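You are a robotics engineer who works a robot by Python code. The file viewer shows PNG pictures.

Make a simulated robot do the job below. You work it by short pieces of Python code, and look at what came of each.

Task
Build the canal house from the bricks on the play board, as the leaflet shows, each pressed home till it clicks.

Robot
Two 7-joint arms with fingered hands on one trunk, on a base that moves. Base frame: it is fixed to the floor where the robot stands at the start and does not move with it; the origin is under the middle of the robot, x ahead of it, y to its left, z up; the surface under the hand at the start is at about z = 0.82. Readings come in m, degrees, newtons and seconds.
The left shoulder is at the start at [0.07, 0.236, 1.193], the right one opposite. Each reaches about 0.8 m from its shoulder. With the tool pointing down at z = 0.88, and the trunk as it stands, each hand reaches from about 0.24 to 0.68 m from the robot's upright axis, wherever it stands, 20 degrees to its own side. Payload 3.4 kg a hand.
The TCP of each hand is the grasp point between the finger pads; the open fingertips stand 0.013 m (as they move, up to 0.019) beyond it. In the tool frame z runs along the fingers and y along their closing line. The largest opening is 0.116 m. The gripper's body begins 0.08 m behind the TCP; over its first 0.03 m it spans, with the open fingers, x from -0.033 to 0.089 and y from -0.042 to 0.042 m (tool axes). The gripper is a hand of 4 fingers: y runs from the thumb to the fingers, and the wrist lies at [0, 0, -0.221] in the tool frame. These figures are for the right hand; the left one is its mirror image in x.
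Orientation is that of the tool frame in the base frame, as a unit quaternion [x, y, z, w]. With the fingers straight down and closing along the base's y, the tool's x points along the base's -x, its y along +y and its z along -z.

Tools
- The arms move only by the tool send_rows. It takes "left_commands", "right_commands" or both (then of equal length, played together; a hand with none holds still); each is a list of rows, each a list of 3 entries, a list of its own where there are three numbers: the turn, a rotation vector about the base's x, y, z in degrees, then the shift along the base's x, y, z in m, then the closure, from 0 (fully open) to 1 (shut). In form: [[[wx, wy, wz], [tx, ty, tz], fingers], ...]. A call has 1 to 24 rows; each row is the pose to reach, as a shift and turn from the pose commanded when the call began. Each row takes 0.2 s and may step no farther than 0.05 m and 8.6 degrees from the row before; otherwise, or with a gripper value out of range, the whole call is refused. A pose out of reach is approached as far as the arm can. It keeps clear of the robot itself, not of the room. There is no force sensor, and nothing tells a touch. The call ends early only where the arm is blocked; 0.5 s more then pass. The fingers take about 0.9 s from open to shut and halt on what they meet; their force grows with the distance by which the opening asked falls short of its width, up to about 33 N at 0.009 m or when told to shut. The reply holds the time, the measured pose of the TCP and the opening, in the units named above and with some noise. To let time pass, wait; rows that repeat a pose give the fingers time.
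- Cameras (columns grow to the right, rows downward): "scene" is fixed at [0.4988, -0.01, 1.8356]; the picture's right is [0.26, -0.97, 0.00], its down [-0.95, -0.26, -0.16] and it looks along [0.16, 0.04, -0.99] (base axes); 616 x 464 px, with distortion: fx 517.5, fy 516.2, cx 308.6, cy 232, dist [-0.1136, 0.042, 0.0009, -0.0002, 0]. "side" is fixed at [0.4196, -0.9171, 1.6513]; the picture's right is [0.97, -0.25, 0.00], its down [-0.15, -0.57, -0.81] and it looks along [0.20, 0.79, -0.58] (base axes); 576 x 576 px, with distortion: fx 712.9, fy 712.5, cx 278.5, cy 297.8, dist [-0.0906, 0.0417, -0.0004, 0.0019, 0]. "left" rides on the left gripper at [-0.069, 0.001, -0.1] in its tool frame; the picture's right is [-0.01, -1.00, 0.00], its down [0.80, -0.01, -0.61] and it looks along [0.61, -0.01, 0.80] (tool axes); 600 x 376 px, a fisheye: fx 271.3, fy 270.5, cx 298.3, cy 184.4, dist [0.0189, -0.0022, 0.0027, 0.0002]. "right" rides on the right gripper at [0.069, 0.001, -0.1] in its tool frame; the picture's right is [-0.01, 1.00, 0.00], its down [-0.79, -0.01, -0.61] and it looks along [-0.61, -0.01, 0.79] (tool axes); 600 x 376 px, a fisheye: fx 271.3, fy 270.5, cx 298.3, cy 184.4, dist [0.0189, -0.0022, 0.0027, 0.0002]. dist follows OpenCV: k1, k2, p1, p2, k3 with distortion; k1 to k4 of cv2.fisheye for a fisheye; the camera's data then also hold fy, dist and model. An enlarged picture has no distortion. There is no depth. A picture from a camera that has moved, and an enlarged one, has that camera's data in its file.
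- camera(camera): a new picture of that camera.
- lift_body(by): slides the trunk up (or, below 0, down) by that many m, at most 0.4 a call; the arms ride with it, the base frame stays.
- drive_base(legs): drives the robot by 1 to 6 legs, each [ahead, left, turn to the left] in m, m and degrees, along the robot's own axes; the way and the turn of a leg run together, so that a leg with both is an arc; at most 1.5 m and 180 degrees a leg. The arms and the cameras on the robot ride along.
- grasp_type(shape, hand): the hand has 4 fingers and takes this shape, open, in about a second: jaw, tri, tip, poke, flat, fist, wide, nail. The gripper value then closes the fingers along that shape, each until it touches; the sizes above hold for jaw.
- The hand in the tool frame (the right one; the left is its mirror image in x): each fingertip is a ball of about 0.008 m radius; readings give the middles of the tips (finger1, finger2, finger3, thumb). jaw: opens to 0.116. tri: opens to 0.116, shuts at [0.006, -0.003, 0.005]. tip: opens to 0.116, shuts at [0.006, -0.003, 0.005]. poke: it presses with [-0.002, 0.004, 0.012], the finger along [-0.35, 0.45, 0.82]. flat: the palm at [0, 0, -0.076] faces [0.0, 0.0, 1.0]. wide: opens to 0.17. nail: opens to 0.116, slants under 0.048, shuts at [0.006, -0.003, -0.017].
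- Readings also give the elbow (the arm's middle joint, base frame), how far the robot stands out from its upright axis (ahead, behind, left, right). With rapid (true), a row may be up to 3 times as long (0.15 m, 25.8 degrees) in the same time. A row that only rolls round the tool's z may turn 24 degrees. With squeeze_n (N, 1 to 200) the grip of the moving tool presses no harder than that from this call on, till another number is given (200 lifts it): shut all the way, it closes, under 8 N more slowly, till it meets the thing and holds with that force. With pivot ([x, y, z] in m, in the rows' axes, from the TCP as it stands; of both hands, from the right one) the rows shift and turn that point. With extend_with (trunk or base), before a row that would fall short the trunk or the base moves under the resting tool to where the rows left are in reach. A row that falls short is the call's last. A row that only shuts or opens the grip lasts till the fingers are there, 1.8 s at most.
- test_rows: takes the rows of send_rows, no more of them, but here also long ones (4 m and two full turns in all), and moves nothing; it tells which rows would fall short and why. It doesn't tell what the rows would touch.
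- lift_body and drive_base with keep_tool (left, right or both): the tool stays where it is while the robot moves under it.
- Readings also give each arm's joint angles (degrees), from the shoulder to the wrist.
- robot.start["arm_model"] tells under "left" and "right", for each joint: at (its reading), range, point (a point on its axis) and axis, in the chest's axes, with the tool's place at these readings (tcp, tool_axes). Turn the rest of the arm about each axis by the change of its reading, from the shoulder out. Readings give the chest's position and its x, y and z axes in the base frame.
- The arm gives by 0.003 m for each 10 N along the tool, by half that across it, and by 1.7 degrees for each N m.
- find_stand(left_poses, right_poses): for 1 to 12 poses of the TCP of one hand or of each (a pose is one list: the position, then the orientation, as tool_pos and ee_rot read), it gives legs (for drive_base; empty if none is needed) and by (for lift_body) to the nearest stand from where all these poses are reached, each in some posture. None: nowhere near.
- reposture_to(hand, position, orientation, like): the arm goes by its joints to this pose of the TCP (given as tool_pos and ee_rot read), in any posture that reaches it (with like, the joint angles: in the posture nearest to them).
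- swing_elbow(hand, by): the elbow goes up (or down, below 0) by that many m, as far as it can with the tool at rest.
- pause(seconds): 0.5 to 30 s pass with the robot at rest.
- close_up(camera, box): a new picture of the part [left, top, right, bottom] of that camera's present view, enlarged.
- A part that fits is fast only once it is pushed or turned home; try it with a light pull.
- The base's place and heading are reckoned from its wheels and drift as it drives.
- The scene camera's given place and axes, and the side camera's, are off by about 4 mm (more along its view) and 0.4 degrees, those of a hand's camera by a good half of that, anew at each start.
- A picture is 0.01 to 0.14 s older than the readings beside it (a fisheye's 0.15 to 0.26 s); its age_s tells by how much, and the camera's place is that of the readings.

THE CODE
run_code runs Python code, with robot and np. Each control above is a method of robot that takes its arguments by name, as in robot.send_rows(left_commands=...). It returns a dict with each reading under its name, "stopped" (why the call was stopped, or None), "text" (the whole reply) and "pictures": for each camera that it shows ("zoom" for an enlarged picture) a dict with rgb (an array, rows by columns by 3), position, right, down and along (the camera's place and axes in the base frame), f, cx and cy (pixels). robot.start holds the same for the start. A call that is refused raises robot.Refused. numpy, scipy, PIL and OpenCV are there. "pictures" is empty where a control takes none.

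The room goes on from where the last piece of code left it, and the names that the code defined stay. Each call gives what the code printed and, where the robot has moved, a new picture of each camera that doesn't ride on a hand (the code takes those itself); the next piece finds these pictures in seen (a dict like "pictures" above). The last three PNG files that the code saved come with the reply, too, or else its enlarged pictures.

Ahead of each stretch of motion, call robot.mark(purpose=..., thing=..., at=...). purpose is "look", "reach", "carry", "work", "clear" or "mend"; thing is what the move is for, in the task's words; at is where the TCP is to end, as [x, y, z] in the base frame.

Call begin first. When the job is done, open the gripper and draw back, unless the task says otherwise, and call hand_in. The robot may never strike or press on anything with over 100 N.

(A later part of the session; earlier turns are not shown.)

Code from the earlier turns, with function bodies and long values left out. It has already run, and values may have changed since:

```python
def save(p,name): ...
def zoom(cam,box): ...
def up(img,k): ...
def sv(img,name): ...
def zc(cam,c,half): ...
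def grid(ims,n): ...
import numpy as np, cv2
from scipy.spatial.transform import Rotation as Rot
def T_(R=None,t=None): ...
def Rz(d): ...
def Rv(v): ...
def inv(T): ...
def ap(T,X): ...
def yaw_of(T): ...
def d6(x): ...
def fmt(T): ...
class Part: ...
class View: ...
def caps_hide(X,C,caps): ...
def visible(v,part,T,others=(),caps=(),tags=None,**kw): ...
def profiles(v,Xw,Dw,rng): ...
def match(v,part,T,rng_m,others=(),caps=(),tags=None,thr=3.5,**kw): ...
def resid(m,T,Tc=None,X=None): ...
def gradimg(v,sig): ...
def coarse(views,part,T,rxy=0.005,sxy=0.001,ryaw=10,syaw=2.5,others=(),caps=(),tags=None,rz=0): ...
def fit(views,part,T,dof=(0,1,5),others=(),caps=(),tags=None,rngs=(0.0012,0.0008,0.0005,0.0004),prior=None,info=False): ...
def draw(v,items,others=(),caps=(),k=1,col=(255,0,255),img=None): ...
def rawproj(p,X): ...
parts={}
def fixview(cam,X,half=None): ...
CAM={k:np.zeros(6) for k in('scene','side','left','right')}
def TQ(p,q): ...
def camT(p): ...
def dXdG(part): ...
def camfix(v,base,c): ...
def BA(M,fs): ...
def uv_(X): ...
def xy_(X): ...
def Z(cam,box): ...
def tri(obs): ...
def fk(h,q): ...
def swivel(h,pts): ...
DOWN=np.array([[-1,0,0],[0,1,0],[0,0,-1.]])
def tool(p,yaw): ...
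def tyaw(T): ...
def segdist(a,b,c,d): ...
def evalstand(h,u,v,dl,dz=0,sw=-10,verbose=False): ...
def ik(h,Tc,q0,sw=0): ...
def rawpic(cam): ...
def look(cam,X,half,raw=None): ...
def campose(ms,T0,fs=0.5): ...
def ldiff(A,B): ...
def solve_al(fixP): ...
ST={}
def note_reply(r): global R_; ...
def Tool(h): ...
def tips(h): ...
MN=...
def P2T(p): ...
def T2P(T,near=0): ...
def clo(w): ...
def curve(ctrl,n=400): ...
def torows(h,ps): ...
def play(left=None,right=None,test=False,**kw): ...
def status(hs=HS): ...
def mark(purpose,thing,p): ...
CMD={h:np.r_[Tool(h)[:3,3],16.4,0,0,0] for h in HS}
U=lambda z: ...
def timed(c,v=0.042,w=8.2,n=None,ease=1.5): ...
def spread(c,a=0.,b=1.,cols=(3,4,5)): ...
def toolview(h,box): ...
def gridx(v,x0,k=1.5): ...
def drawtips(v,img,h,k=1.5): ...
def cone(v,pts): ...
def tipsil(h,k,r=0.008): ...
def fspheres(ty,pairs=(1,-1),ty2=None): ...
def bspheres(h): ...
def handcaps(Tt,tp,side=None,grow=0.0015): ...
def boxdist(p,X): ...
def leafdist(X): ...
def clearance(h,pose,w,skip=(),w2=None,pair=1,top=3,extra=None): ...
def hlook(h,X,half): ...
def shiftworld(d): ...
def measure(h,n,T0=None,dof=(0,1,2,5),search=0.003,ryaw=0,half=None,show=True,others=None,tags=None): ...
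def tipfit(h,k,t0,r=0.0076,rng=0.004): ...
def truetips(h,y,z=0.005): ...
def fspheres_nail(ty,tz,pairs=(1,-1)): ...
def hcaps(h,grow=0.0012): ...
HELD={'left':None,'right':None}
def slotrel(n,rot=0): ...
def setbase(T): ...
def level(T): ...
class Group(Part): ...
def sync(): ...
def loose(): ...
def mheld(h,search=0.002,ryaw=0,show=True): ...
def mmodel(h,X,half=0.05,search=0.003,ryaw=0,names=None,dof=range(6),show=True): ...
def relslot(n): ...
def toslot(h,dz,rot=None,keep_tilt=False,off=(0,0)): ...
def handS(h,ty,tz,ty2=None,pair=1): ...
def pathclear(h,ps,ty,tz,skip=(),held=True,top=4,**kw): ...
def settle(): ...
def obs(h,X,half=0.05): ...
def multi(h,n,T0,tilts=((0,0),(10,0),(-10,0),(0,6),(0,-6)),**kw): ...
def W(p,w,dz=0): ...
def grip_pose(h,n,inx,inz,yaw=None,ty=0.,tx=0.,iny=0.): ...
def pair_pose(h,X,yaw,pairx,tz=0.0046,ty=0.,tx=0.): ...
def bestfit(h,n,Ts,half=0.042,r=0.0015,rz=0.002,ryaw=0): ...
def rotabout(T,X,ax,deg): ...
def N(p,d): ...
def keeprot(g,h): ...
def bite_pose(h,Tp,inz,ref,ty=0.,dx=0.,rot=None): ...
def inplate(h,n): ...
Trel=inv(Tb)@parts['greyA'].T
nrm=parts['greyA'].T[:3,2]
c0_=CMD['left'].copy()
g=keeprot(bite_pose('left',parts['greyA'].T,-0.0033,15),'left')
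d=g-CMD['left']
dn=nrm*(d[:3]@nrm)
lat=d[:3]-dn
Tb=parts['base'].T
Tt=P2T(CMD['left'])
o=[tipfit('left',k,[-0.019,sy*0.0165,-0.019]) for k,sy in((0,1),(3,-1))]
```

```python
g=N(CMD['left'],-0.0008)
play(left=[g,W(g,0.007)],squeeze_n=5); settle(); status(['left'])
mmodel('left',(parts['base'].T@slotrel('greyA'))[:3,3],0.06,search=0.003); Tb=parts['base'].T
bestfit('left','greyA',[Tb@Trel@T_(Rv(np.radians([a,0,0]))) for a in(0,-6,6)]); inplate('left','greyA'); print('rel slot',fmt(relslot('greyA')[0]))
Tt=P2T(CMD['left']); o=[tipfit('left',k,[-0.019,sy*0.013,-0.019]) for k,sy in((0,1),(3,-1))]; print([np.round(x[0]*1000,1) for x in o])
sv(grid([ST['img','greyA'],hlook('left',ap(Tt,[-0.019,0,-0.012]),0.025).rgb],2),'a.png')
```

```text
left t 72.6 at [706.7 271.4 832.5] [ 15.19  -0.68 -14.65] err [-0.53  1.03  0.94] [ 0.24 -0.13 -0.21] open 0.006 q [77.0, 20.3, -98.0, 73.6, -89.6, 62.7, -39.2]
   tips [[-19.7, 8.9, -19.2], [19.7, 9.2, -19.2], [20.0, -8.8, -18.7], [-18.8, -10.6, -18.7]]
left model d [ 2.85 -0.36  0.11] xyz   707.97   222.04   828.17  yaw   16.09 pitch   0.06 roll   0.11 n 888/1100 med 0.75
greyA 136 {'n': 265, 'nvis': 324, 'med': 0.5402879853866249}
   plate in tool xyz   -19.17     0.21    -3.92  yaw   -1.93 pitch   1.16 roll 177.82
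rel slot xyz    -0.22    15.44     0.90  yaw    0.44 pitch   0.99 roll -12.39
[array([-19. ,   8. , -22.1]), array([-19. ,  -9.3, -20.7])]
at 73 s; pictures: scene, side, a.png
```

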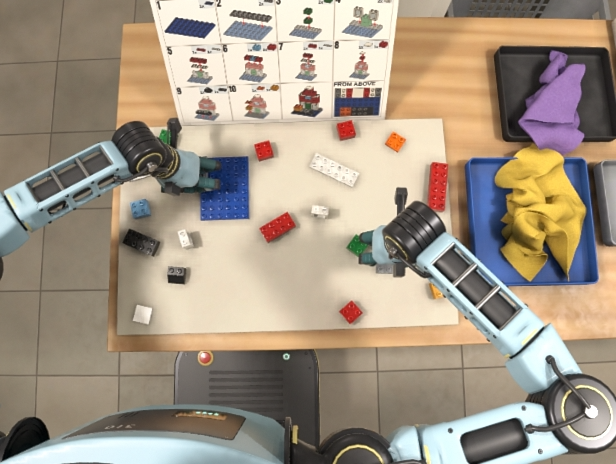

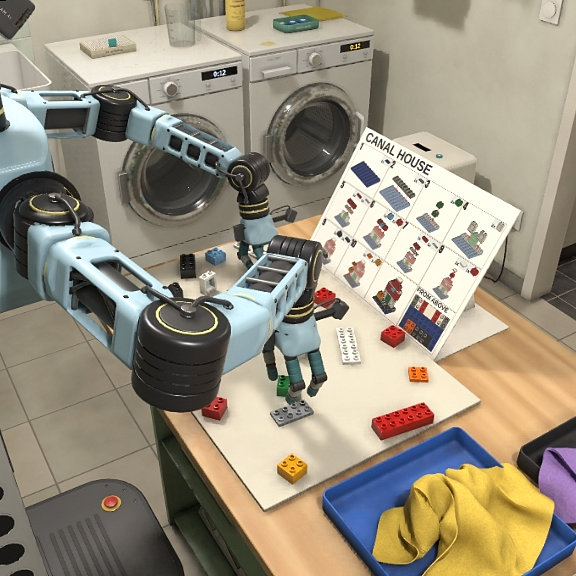

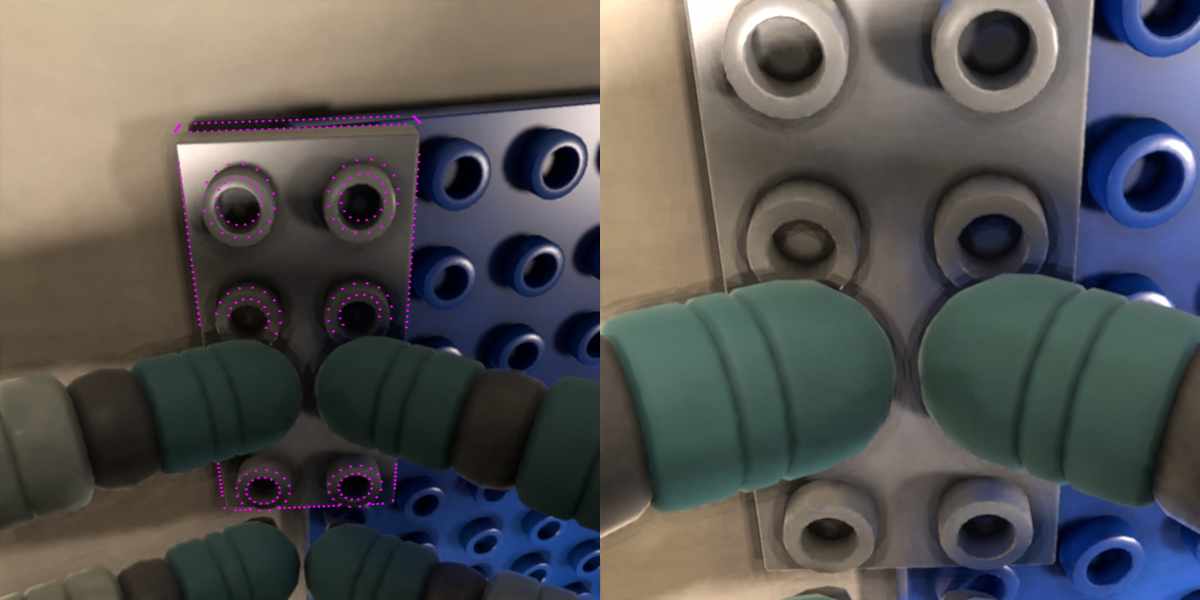

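```python
g=CMD['left'].copy()
play(left=[W(N(g,0.003),0.007),W(N(g,0.007),0.007),W(N(g,0.008),0.028),W(N(g,0.005),0.028)]); settle(); status(['left'])
mmodel('left',(parts['base'].T@slotrel('greyA'))[:3,3],0.06,search=0.003,ryaw=2); Tb=parts['base'].T
bestfit('left','greyA',[Tb@Trel@T_(Rv(np.radians([-a,0,0]))) for a in(-6,0,6,12)]); print('rel slot',fmt(relslot('greyA')[0])); inplate('left','greyA')
Tt=P2T(CMD['left'])
sv(grid([ST['img','greyA'],ST['img','model'],hlook('left',ap(Tt,[0.019,0.02,-0.012]),0.013).rgb,hlook('left',ap(Tt,[0.019,-0.02,-0.012]),0.013).rgb],2),'a.png')
```

```text
left t 75.1 at [705.5 270.6 836. ] [ 15.11  -0.49 -14.59] err [-1.26 -0.97 -0.4 ] [ 0.16  0.07 -0.14] open 0.0266 q [77.3, 20.8, -97.8, 74.3, -89.5, 63.0, -39.0]
   tips [[-18.6, 22.1, -17.5], [19.3, 22.6, -16.8], [18.9, -21.7, -16.5], [-18.7, -21.8, -17.1]]
left model d [ 0.44 -1.81  1.15] xyz   708.40   220.23   829.32  yaw   16.98 pitch  -0.33 roll   0.16 n 1195/1250 med 0.36
greyA 285 {'n': 469, 'nvis': 490, 'med': 0.4839857348564532}
rel slot xyz     0.07    16.10     0.50  yaw    0.59 pitch   0.10 roll -23.26
   plate in tool xyz   -18.61    -0.75     0.28  yaw   -2.62 pitch  -0.34 roll -171.36
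at 75 s; pictures: scene, side, a.png
```

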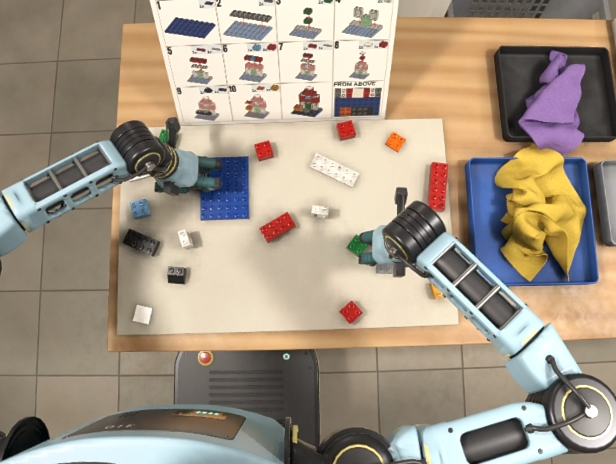

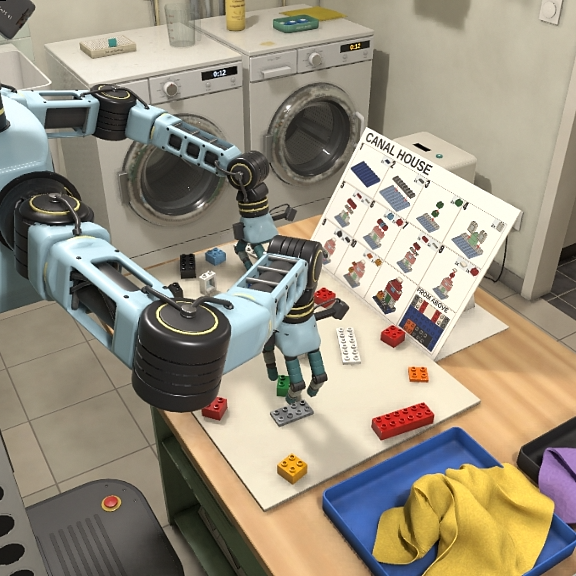

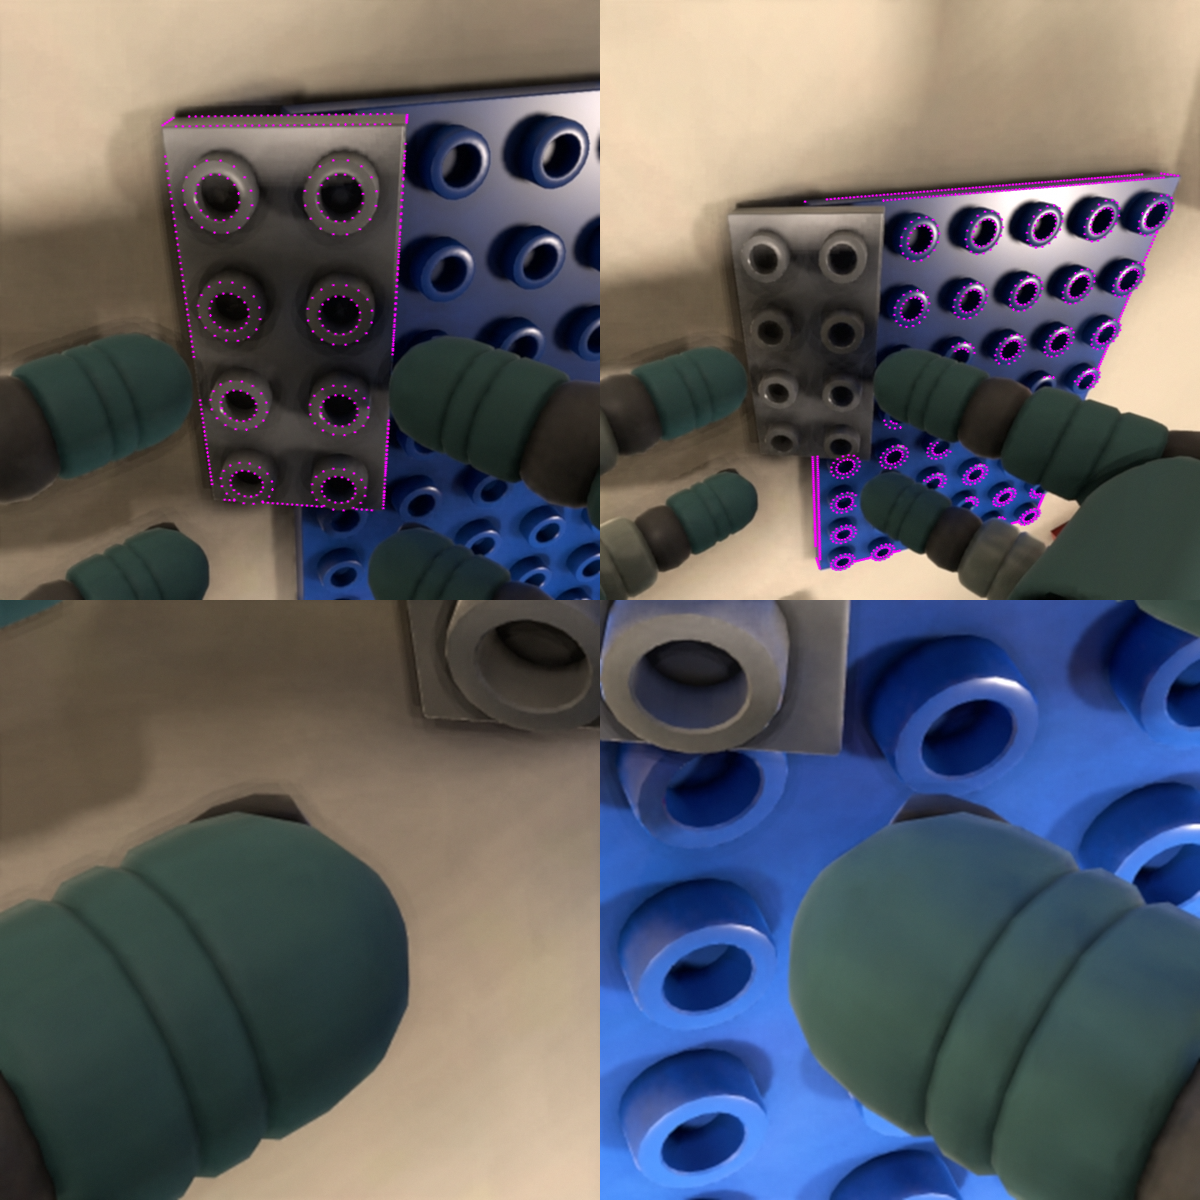

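```python
for sy,px in((1,(292,195)),(-1,(310,195))):
    v=hlook('left',ap(Tt,[0.019,sy*0.02,-0.012]),0.013); v.T=MN['left']@d6(CAM['left']); d=v.ray(px)
    print([np.round((v.T[:3,3]+d*(x-v.T[0,3])/d[0])*1000,1).tolist() for x in(0.014,0.0155,0.017)])
o=[tipfit('left',k,[sx*0.019,sy*0.021,-0.018]) for k,sx,sy in((0,-1,1),(1,1,1),(3,-1,-1))]; print([np.round(x[0]*1000,1) for x in o])
Trel=inv(Tb)@parts['greyA'].T; nrm=parts['greyA'].T[:3,2]
g=N(bite_pose('left',parts['greyA'].T,-0.0047,15),0.004); c0_=CMD['left'].copy(); print(pathclear('left',N(g,-0.004),0.022,-0.0175,skip=['greyA']))
play(left=[N(c0_+(g-c0_)*0.3,0.002),N(c0_+(g-c0_)*0.7,0.002),N(g,0.001),g]); settle()
mmodel('left',(parts['base'].T@slotrel('greyA'))[:3,3],0.06,search=0.003); Tb=parts['base'].T
bestfit('left','greyA',[Tb@Trel]); inplate('left','greyA')
g=keeprot(bite_pose('left',parts['greyA'].T,-0.0047,15),'left'); d=g-CMD['left']; dn=nrm*(d[:3]@nrm); lat=d[:3]-dn; print('lateral',np.round(lat*1000,2))
g[:3]=CMD['left'][:3]+dn+0.6*lat
play(left=[N(g,0.003),N(g,0.001),g]); settle(); status(['left'])
mmodel('left',(parts['base'].T@slotrel('greyA'))[:3,3],0.06,search=0.003); Tb=parts['base'].T
bestfit('left','greyA',[Tb@Trel,Tb@Trel@T_(Rv(np.radians([-5,0,0])))]); inplate('left','greyA'); print('rel slot',fmt(relslot('greyA')[0]))
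Tt=P2T(CMD['left'])
sv(grid([ST['img','greyA'],hlook('left',ap(Tt,[-0.019,0,-0.012]),0.025).rgb],2),'a.png')
```

```text
[[14.0, 20.7, -9.9], [15.5, 21.1, -8.3], [17.0, 21.4, -6.6]]
[[14.0, -20.6, -9.6], [15.5, -21.0, -7.9], [17.0, -21.4, -6.2]]
[array([-19. ,  21.4, -18.9]), array([ 19. ,  21.8, -17.6]), array([-19. , -21.2, -19.1])]
{'base': 8.9, 'whiteA': 10.5, 'lblue': 26.7, 'greenA': 45.7}
left model d [-0.17  0.25 -0.12] xyz   708.23   220.48   829.20  yaw   17.17 pitch  -0.46 roll  -0.18 n 1202/1265 med 0.36
greyA 287 {'n': 431, 'nvis': 453, 'med': 0.41035698386882924}
   plate in tool xyz   -18.76     0.65    -0.50  yaw   -0.15 pitch  -0.22 roll -179.90
lateral [-0.4   0.44 -0.23]
left t 78.2 at [706.1 267.4 832.3] [ 17.71  -0.13 -22.92] err [-1.11 -0.88  0.46] [-0.09  0.1   0.18] open 0.0269 q [73.6, 25.0, -94.8, 76.4, -86.8, 57.0, -41.6]
   tips [[-18.6, 22.1, -17.5], [19.3, 22.6, -16.8], [18.9, -21.7, -16.5], [-18.7, -21.8, -17.1]]
left model d [ 1.05  0.78 -0.66] xyz   709.28   221.25   828.54  yaw   17.41 pitch  -0.49 roll  -0.19 n 1212/1266 med 0.38
greyA 295 {'n': 426, 'nvis': 449, 'med': 0.39858813225428025}
   plate in tool xyz   -19.92     1.04    -4.26  yaw   -0.10 pitch  -0.22 roll -179.94
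rel slot xyz     0.07    16.20     0.33  yaw    0.56 pitch   0.09 roll -22.97
at 78 s; pictures: scene, side, a.png
```

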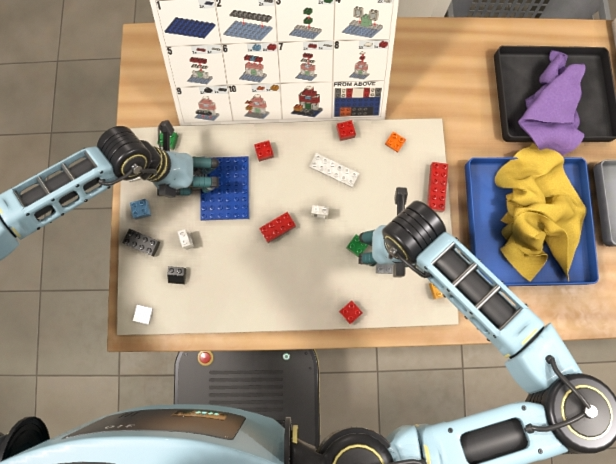

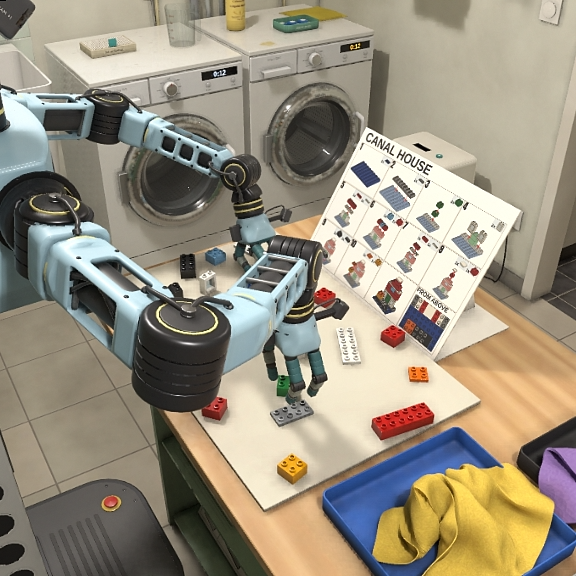

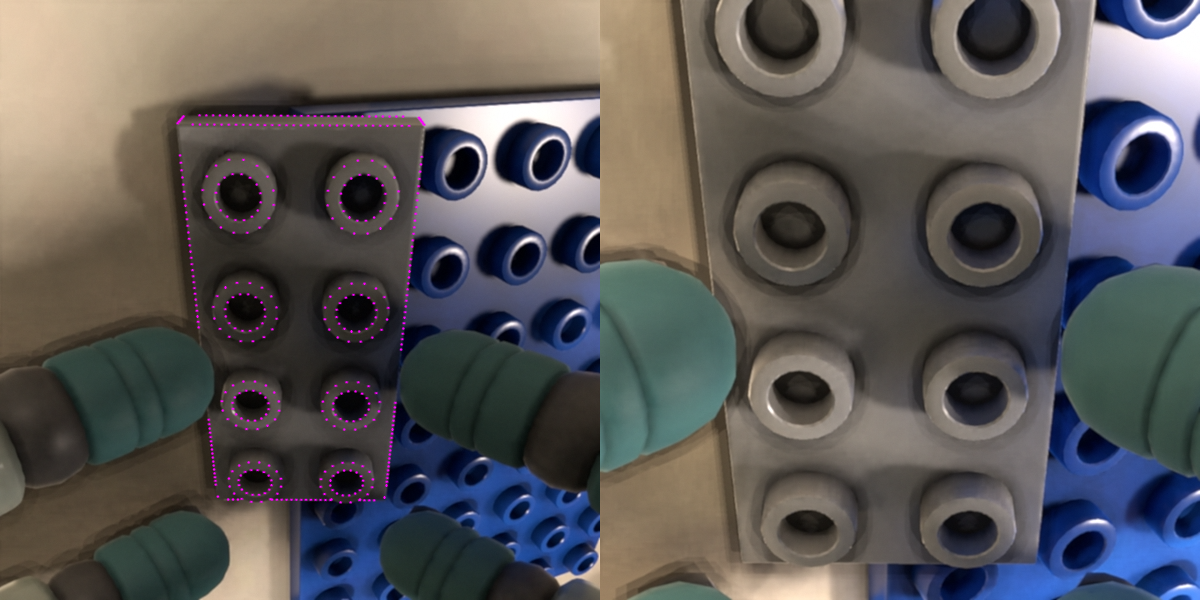

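```python
g=N(CMD['left'],-0.001); g[:3]+=P2T(g)[:3,:3]@[-0.0004,0.0006,0]
play(left=[g,g,W(g,0.011)],squeeze_n=5); settle(); status(['left'])
mmodel('left',(parts['base'].T@slotrel('greyA'))[:3,3],0.06,search=0.003,ryaw=1); Tb=parts['base'].T
bestfit('left','greyA',[Tb@Trel@T_(Rv(np.radians([a,0,0]))) for a in(0,-6,-12)]); inplate('left','greyA'); print('rel slot',fmt(relslot('greyA')[0]))
Tt=P2T(CMD['left']); o=[tipfit('left',k,[sx*0.019,sy*0.015,-0.019]) for k,sx,sy in((0,-1,1),(1,1,1),(3,-1,-1))]; print([np.round(x[0]*1000,1) for x in o])
sv(grid([ST['img','greyA'],hlook('left',ap(Tt,[-0.019,0,-0.012]),0.025).rgb],2),'a.png')
```

```text
left t 80.4 at [705.8 267.4 830. ] [ 17.62  -0.18 -22.97] err [-1.74 -1.12 -0.61] [-0.18  0.06  0.13] open 0.0098 q [73.5, 25.1, -94.8, 76.3, -86.8, 56.9, -41.7]
   tips [[-18.8, 11.1, -18.6], [19.1, 12.0, -18.2], [18.7, -11.8, -19.0], [-18.9, -11.9, -19.2]]
left model d [-1.4  -5.56 -0.38] xyz   707.88   215.70   828.16  yaw   15.99 pitch  -0.47 roll  -0.15 n 1082/1129 med 0.39
greyA 279 {'n': 373, 'nvis': 393, 'med': 0.354029157102947}
   plate in tool xyz   -17.88    -5.34    -3.40  yaw    1.50 pitch   1.25 roll 171.57
rel slot xyz     0.29    15.84     1.23  yaw   -0.06 pitch   0.80 roll -14.50
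[array([-19. ,  10.8, -21.1]), array([ 19. ,  11. , -19.3]), array([-19. , -10.8, -20.6])]
at 80 s; pictures: scene, side, a.png
```

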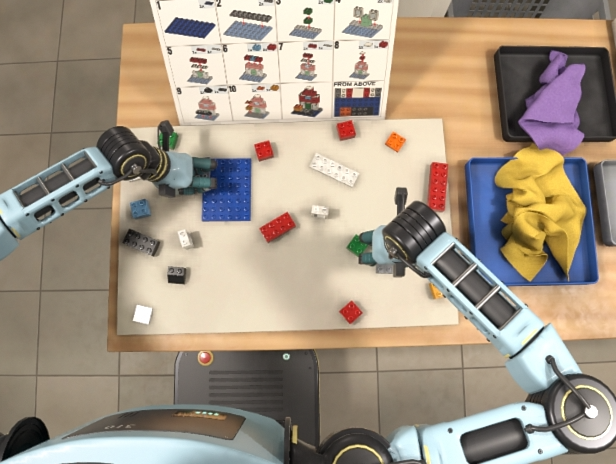

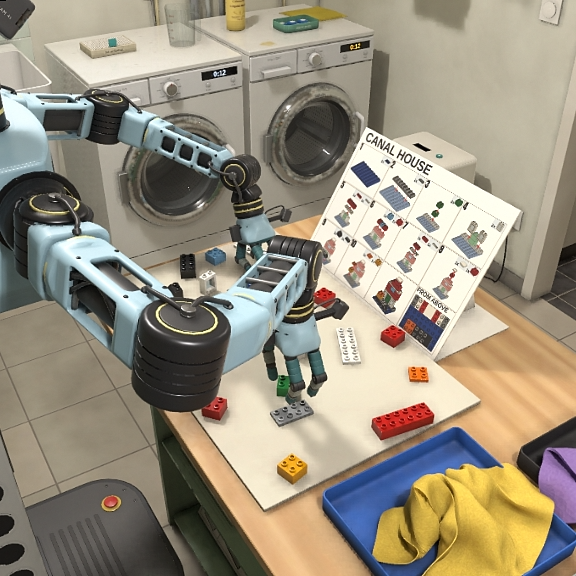

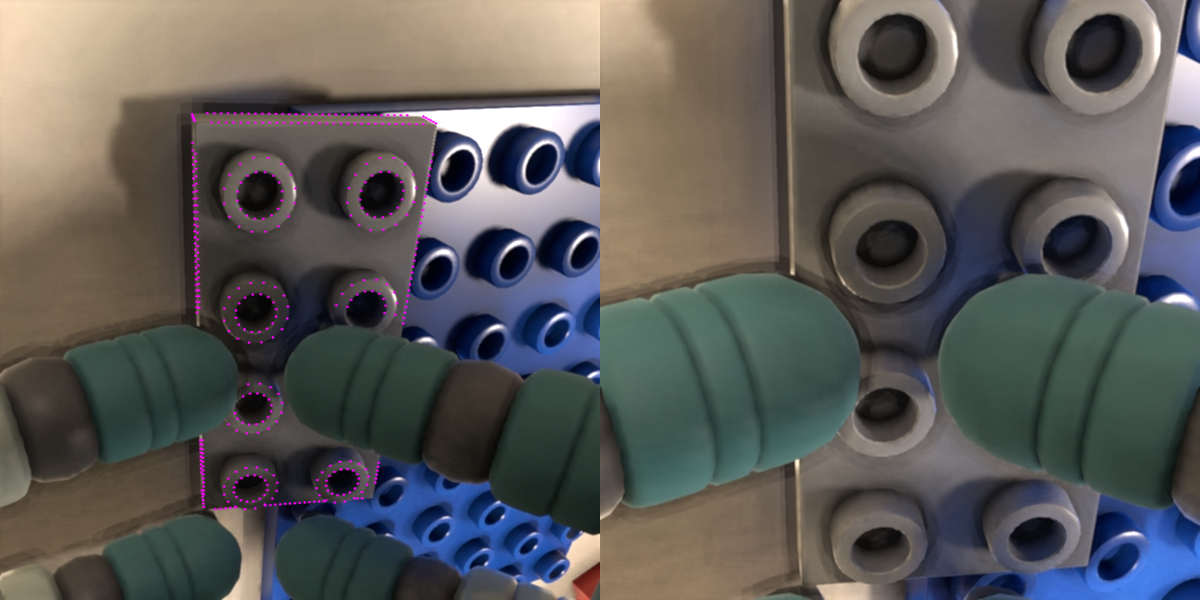

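```python
g=CMD['left'].copy(); Trel=inv(Tb)@parts['greyA'].T
gt=bite_pose('left',parts['greyA'].T,-0.0075,15); nrm=parts['greyA'].T[:3,2]; print(np.round(gt,4),pathclear('left',gt,0.0235,-0.017,skip=['greyA']))
mid=(g+gt)/2; mid[:3]=g[:3]+0.5*((gt-g)[:3]-nrm*((gt-g)[:3]@nrm))
play(left=[W(N(g,0.003),0.011),W(N(g,0.007),0.011),W(N(mid,0.009),0.036),W(N(gt,0.010),0.036),W(N(gt,0.006),0.036)]); settle(); status(['left'])
mmodel('left',(parts['base'].T@slotrel('greyA'))[:3,3],0.06,search=0.003,ryaw=1); Tb=parts['base'].T
bestfit('left','greyA',[Tb@Trel@T_(Rv(np.radians([a,0,0]))) for a in(0,-6,5,10)]); inplate('left','greyA'); print('rel slot',fmt(relslot('greyA')[0]))
sv(grid([ST['img','greyA'],ST['img','model']],2),'a.png')
```

```text
[  0.7079   0.2635   0.8288  15.9285   0.3323 -14.6514   0.9052] {'base': 4.4, 'whiteA': 15.3, 'lblue': 36.3, 'greenA': 45.6}
left t 82.4 at [705.5 264.4 834.3] [ 15.8    0.47 -14.54] err [-1.99 -0.61 -0.32] [-0.12  0.13  0.11] open 0.036 q [77.0, 19.2, -97.5, 72.9, -89.1, 63.7, -38.3]
   tips [[-18.8, 24.7, -17.3], [18.3, 25.6, -16.6], [19.3, -24.8, -17.5], [-19.2, -24.8, -16.7]]
left model d [0.03 1.02 0.31] xyz   707.91   216.72   828.47  yaw   15.90 pitch  -0.46 roll  -0.13 n 1219/1288 med 0.38
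greyA 294 {'n': 452, 'nvis': 468, 'med': 0.43725848367948184}
   plate in tool xyz   -19.36     0.77    -1.86  yaw    0.06 pitch  -0.20 roll -179.62
rel slot xyz     0.27    15.75     1.06  yaw    0.02 pitch   0.59 roll -14.90
at 82 s; pictures: scene, side, a.png
```

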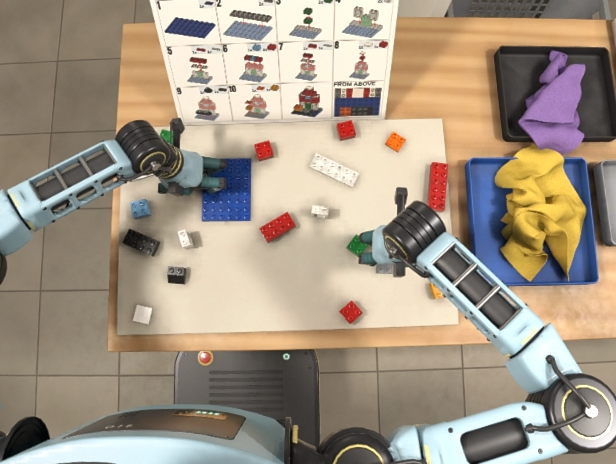

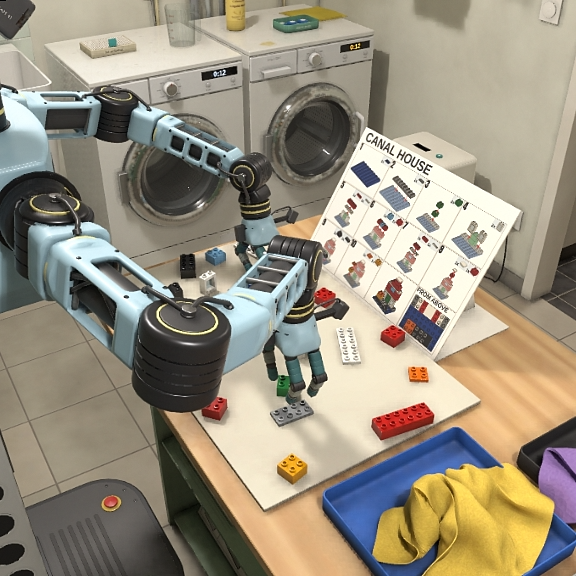

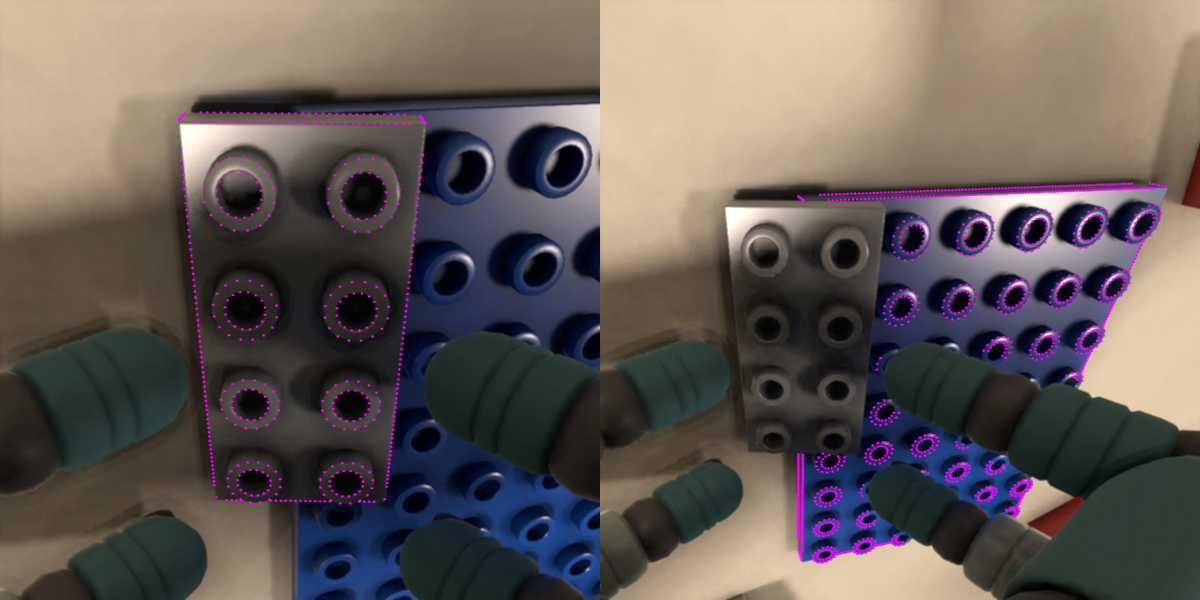

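```python
Trel=inv(Tb)@parts['greyA'].T; nrm=parts['greyA'].T[:3,2]
g=keeprot(bite_pose('left',parts['greyA'].T,-0.0077,15),'left'); g[:3]+=P2T(g)[:3,:3]@[0,0.0002,0]
play(left=[N(g,0.003),N(g,0.001),g,g,W(g,0.013)],squeeze_n=6); status(['left'])
mmodel('left',(parts['base'].T@slotrel('greyA'))[:3,3],0.06,search=0.003,ryaw=1); Tb=parts['base'].T
bestfit('left','greyA',[Tb@Trel@T_(Rv(np.radians([a,0,0]))) for a in(0,-6,6)]); inplate('left','greyA'); print('rel slot',fmt(relslot('greyA')[0]))
Tt=P2T(CMD['left']); o=[tipfit('left',k,[sx*0.019,sy*0.016,-0.019]) for k,sx,sy in((0,-1,1),(1,1,1),(3,-1,-1))]; print([np.round(x[0]*1000,1) for x in o])
sv(grid([ST['img','greyA'],hlook('left',ap(Tt,[-0.019,0,-0.012]),0.025).rgb],2),'a.png')
```

```text
left t 84.4 at [707.  264.4 829.5] [ 15.78   0.35 -14.6 ] err [-0.95 -0.21  0.76] [-0.14  0.01  0.05] open 0.0179 q [76.3, 18.7, -97.6, 71.7, -89.2, 63.2, -39.0]
   tips [[-19.0, 17.3, -17.4], [18.8, 14.6, -18.2], [19.1, -14.9, -19.4], [-18.5, -16.6, -18.1]]
left model d [-0.79 -0.78 -0.74] xyz   707.12   215.94   827.73  yaw   16.21 pitch  -0.26 roll  -0.07 n 1073/1137 med 0.40
greyA 257 {'n': 378, 'nvis': 394, 'med': 0.36279624278639505}
   plate in tool xyz   -17.78    -0.20    -6.30  yaw   -0.18 pitch  -0.86 roll -179.15
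rel slot xyz     0.24    15.77     0.51  yaw    0.10 pitch  -0.19 roll -15.43
[array([-19. ,  17.1, -19. ]), array([ 19. ,  17.1, -17. ]), array([-19. , -16.9, -19.2])]
at 84 s; pictures: scene, side, a.png
```

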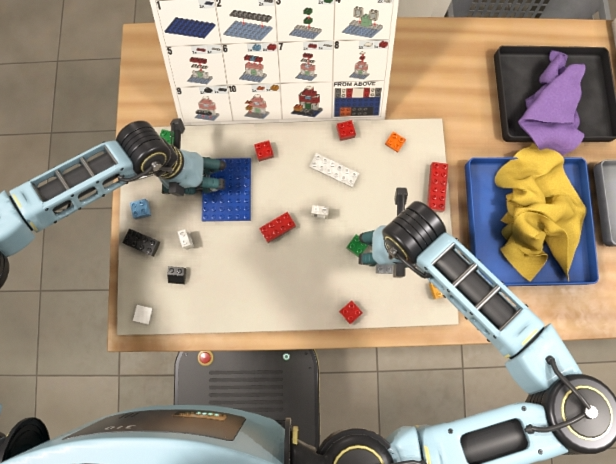

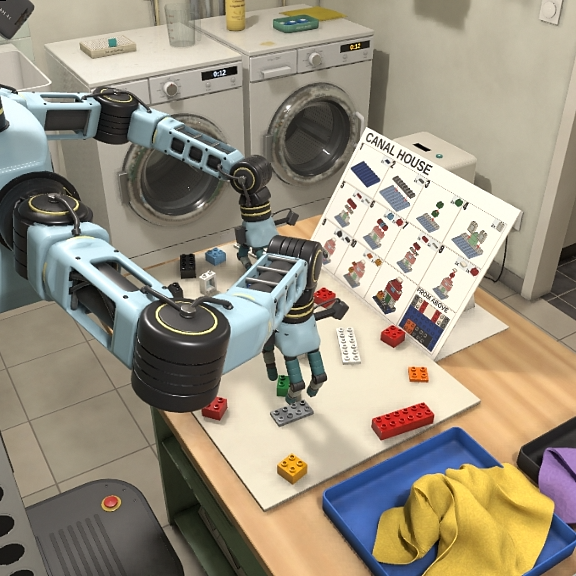

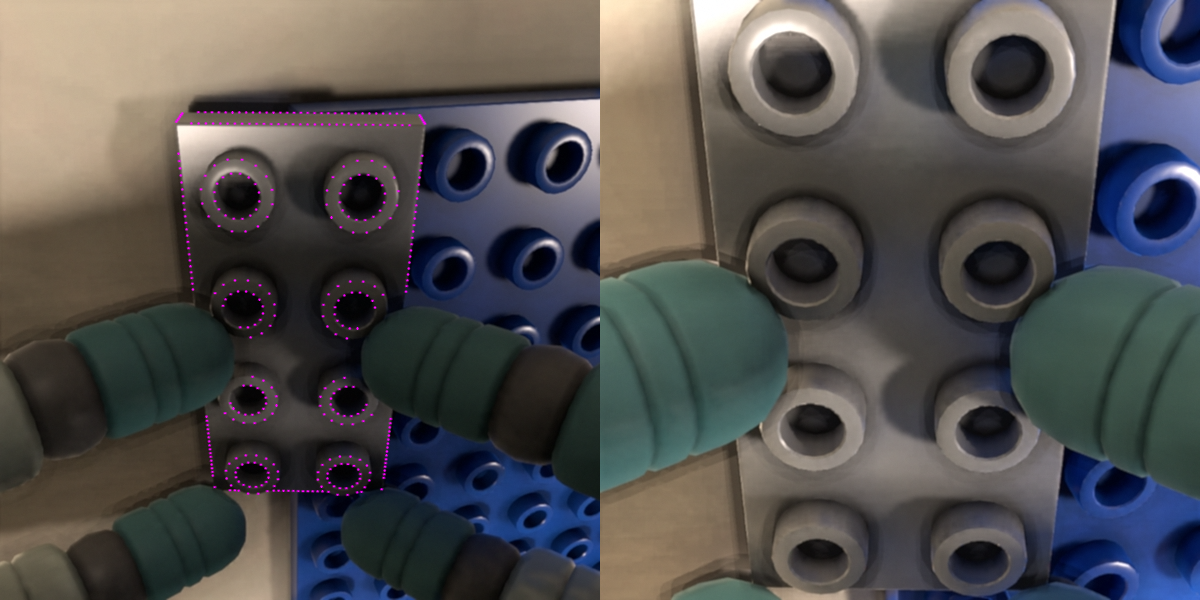

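```python
H=inv(P2T(CMD['left']))@parts['greyA'].T; H[2,3]=-0.0045; H[:3,:3]=DOWN.T@Rz(180); HELD['left']=('greyA',H)
Tb=level(Tb); Tb[2,3]=0.8285; setbase(Tb)
g=toslot('left',0.009,rot=180); c0_=CMD['left'].copy(); print(np.round(g,4))
a=N(c0_,0.008); b=c0_+(g-c0_)*0.4; b[2]=g[2]+0.006
ps=timed(curve([c0_,a,b,g+U(0.005),g]),v=0.008,w=5); print(len(ps))
mark('carry','grey plate',g); play(left=ps); settle(); status(['left'])
bestfit('left','greyA',[P2T(CMD['left'])@H],r=0.002,rz=0.003); HELD['left']=('greyA',inplate('left','greyA'))
mmodel('left',(parts['base'].T@slotrel('greyA'))[:3,3],0.055,search=0.003,ryaw=1); print('rel slot',fmt(relslot('greyA')[0]))
sv(grid([ST['img','greyA'],ST['img','model']],2),'a.png')
```

```text
[ 0.7118  0.2508  0.8394 16.2117  0.      0.      0.8879]
6
left t 86.7 at [711.5 251.1 839.1] [16.11  0.26  0.22] err [-0.28  0.29 -0.29] [-0.1   0.26  0.22] open 0.0135 q [80.8, 6.1, -102.1, 63.1, -92.3, 74.3, -31.9]
   tips [[-19.1, 15.4, -17.3], [19.2, 13.9, -16.4], [19.6, -15.1, -16.8], [-19.2, -14.5, -17.3]]
greyA 68 {'n': 191, 'nvis': 375, 'med': 0.8710686279372847}
   plate in tool xyz   -19.81     1.42    -2.27  yaw   -0.68 pitch  -1.27 roll -176.25
left model d [ 3.39  0.9  -0.25] xyz   710.50   216.84   828.25  yaw   14.36 pitch  -0.31 roll  -0.90 n 632/785 med 0.60
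rel slot xyz    -2.52     2.46     7.41  yaw    2.52 pitch  -1.01 roll  -2.84
at 87 s; pictures: scene, side, a.png
```

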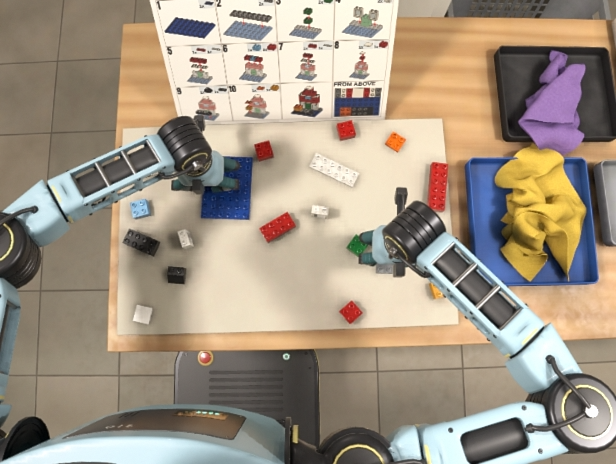

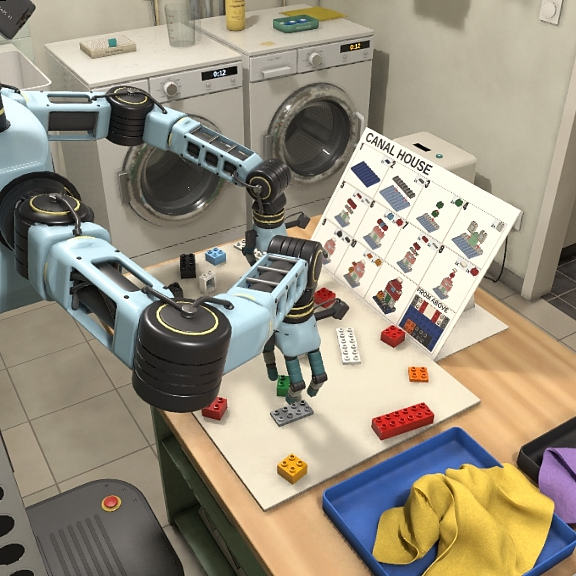

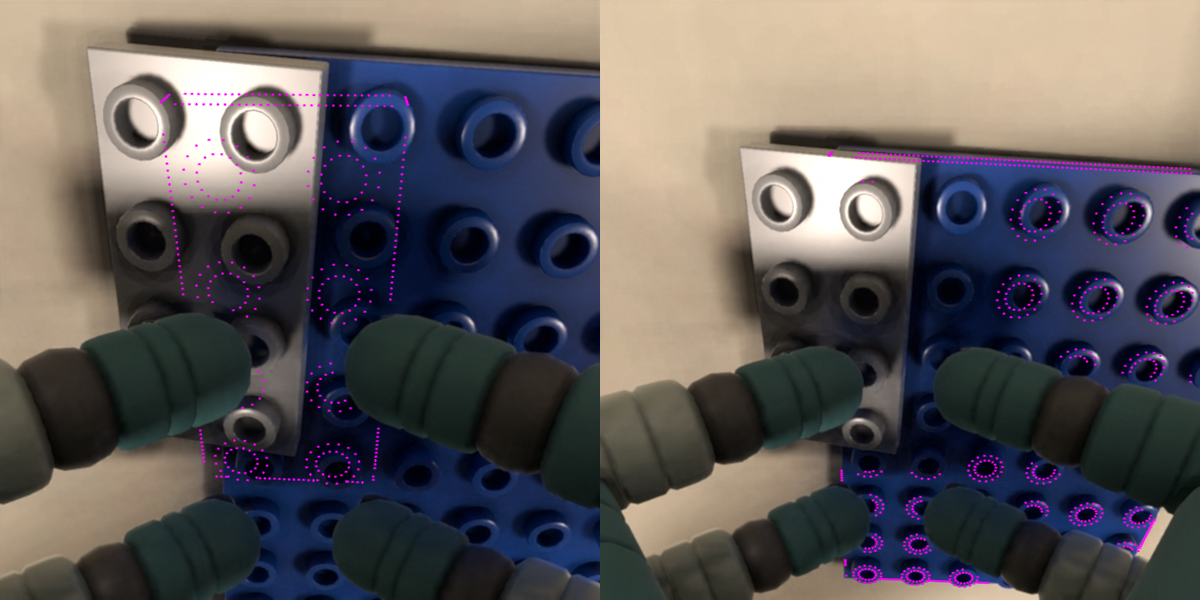

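```python
HELD['left']=None
parts['greyA'].T=parts['base'].T@T_(None,[0,0.016,0.003])@slotrel('greyA',180)
setbase(level(parts['base'].T))
for k in range(2): mmodel('left',(parts['base'].T@slotrel('greyA'))[:3,3],0.06,search=0.003,ryaw=3)
Tb=parts['base'].T
bestfit('left','greyA',[Tb@T_(None,[0,0.015,0.003])@slotrel('greyA',180)@T_(Rv(np.radians([a,b,0]))) for a in(-8,0,8) for b in(-6,0,6)],r=0.003,rz=0.003,ryaw=1.5); inplate('left','greyA'); print('rel slot',fmt(relslot('greyA')[0]))
mmodel('left',(parts['base'].T@slotrel('greyA'))[:3,3],0.06,search=0); print('rel slot',fmt(relslot('greyA')[0]))
sv(grid([ST['img','greyA'],ST['img','model'],look('scene',parts['base'].T[:3,3],0.08).rgb],2),'a.png')
```

```text
left model d [ 0.61 -0.39  0.48] xyz   711.11   216.45   828.72  yaw   13.34 pitch  -0.46 roll  -0.09 n 1024/1060 med 0.33
left model d [-0.01 -0.03 -0.06] xyz   711.11   216.42   828.66  yaw   13.33 pitch  -0.44 roll  -0.10 n 1034/1077 med 0.35
greyA 251 {'n': 373, 'nvis': 392, 'med': 0.3373398002607427}
   plate in tool xyz   -24.15    13.13     2.99  yaw    2.91 pitch  -0.73 roll -169.63
rel slot xyz     0.11    15.64     1.18  yaw   -0.03 pitch  -0.29 roll -10.28
left model d [-0.01  0.01  0.03] xyz   711.09   216.43   828.69  yaw   13.33 pitch  -0.45 roll  -0.09 n 1040/1077 med 0.34
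rel slot xyz     0.12    15.63     1.14  yaw   -0.03 pitch  -0.27 roll -10.28
at 87 s; pictures: a.png
```

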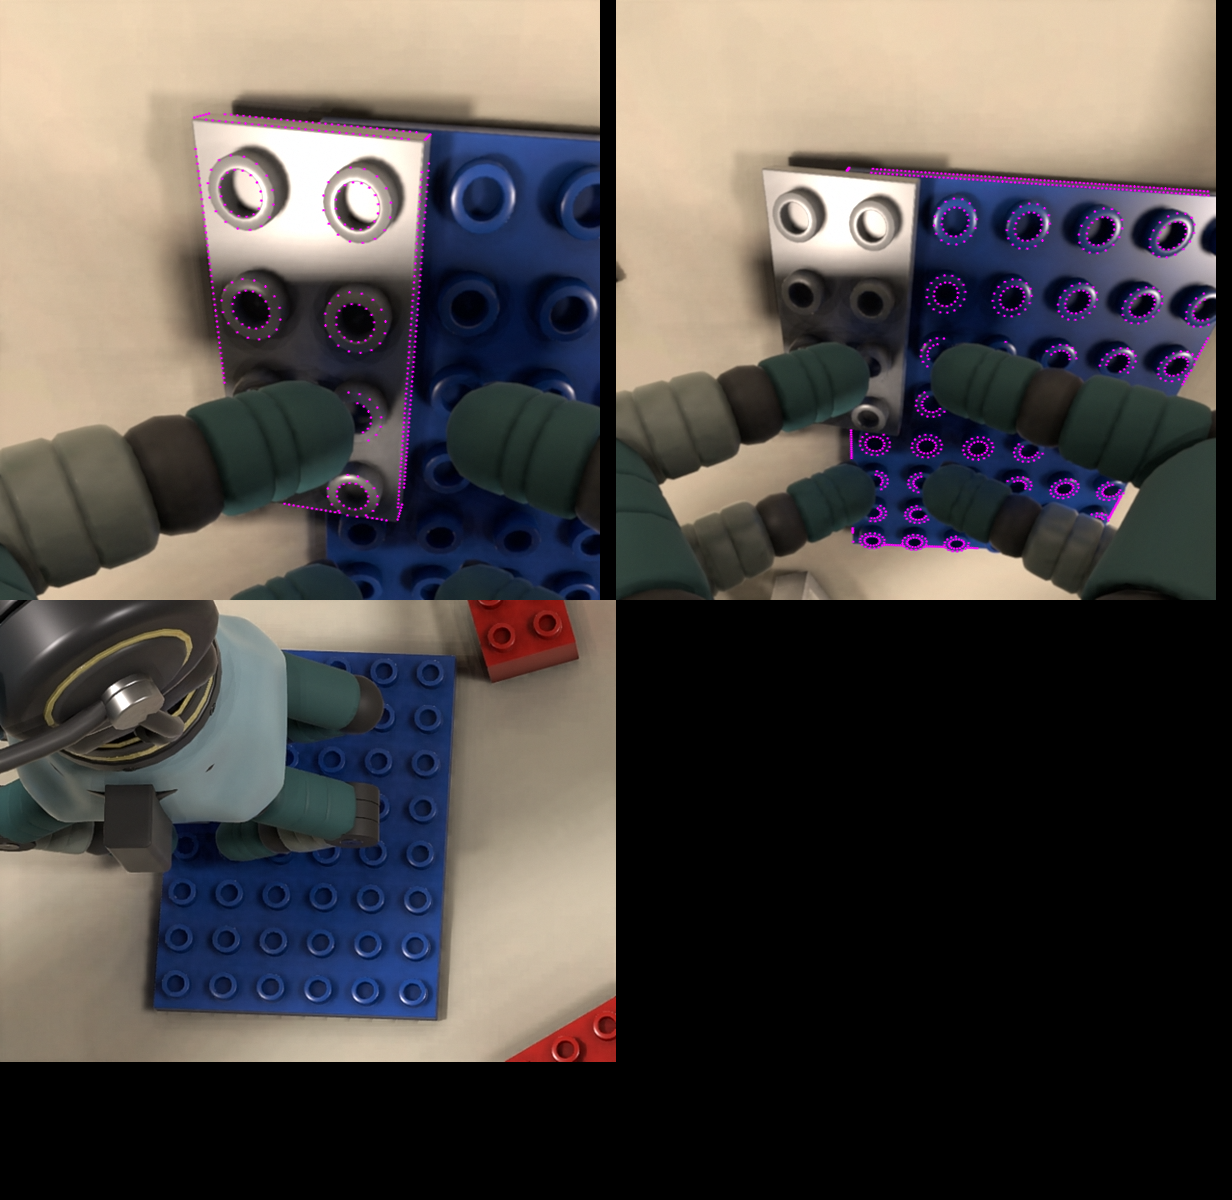

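```python
ST['right','raw']=rawpic('right')
parts['greyB'].T=measure('right','greyB',search=0.003); parts['greenB'].T=measure('right','greenB',search=0.003)
for dx in(0,0.002,0.004):
  for ty in(0,):
    g=bite_pose('right',parts['greyB'].T,-0.0080,193,dx=dx,ty=ty); print(dx,np.round(g,4),[pathclear('right',g,y,z,skip=['greyB'],top=2) for y,z in((0.0245,-0.0172),(0.017,-0.018))])
# board thickness and edges
va=look('side',xy_([0.455,-0.43,0.826]),0.04); vb=look('scene',xy_([0.455,-0.43,0.826]),0.04); vc=look('side',xy_([0.885,-0.42,0.826]),0.04)
sv(grid([va.rgb,vb.rgb,vc.rgb],3),'a.png')
```

```text
right greyB d [ 1.35 -1.13 -0.94] xyz   658.02  -118.93   827.76  yaw -166.73 pitch   0.00 roll   0.00 n 466/477 med 0.19
right greenB d [ 1.19 -1.26 -0.54] xyz   664.85   -62.67   828.16  yaw -111.02 pitch   0.00 roll   0.00 n 253/253 med 0.54
0 [ 6.395000e-01 -1.233000e-01  8.198000e-01  1.932709e+02  0.000000e+00
  0.000000e+00  6.293000e-01] [{'greenB': -1.4, 'yellow': 26.3}, {'greenB': 0.1, 'yellow': 26.8}]
0.002 [ 6.376000e-01 -1.237000e-01  8.198000e-01  1.932709e+02  0.000000e+00
  0.000000e+00  6.293000e-01] [{'greenB': -0.0, 'yellow': 25.7}, {'greenB': 1.3, 'yellow': 26.2}]
0.004 [ 6.356000e-01 -1.242000e-01  8.198000e-01  1.932709e+02  0.000000e+00
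  0.000000e+00  6.293000e-01] [{'greenB': 0.9, 'yellow': 25.2}, {'greenB': 2.7, 'yellow': 25.7}]
at 87 s; pictures: a.png
```

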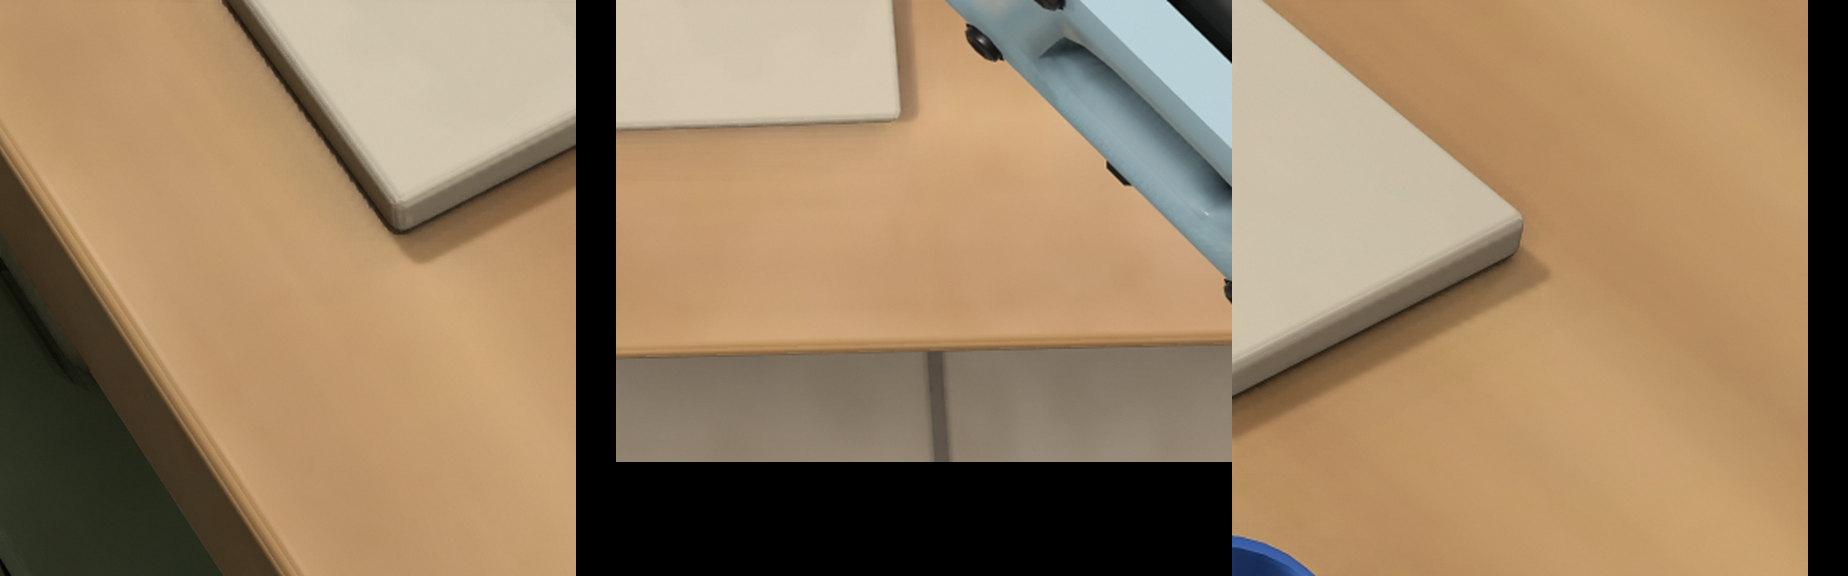

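```python
g=bite_pose('right',parts['greyB'].T,-0.0080,193,dx=0.001)
mark('reach','grey plate',g)
note_reply(robot.grasp_type(shape='nail',hand='right')); CMD['right'][6]=0
ps=timed(curve([CMD['right'],W(g,0.034,0.045),W(g,0.034,0.02),W(g,0.034,0.008)]),v=0.02)
print(len(ps)); play(right=ps,squeeze_n=7); settle(); status(['right'])
parts['greyB'].T=measure('right','greyB',search=0.003,dof=range(6)); inplate('right','greyB')
ims=truetips('right',0.024,-0.018)
sv(grid([ST['img','greyB'],grid(ims,2)],2),'a.png')
```

```text
6
right t 89.8 at [ 637.5 -122.3  830.3] [ 1.929e+02 -2.000e-02 -1.400e-01] err [-1.08  1.22  2.57] [-0.37 -0.02 -0.14] open 0.0331 q [70.6, 84.3, -98.8, 123.9, -108.3, 68.1, -43.2]
   tips [[19.1, 25.1, -17.0], [-19.5, 24.8, -17.7], [-19.3, -24.0, -17.8], [18.8, -24.8, -17.2]]
right greyB d [-0.14  0.11 -0.45] xyz   657.89  -118.82   827.31  yaw -166.56 pitch  -0.08 roll  -0.08 n 455/470 med 0.19
   plate in tool xyz    19.89    -0.14     0.45  yaw  179.83 pitch   0.08 roll 179.92
right seen tips [[19.0, 23.9, -20.0], [-19.0, 24.5, -17.9], [-19.0, -24.4, -17.7], [19.0, -24.2, -19.6]]
at 90 s; pictures: scene, side, a.png
```

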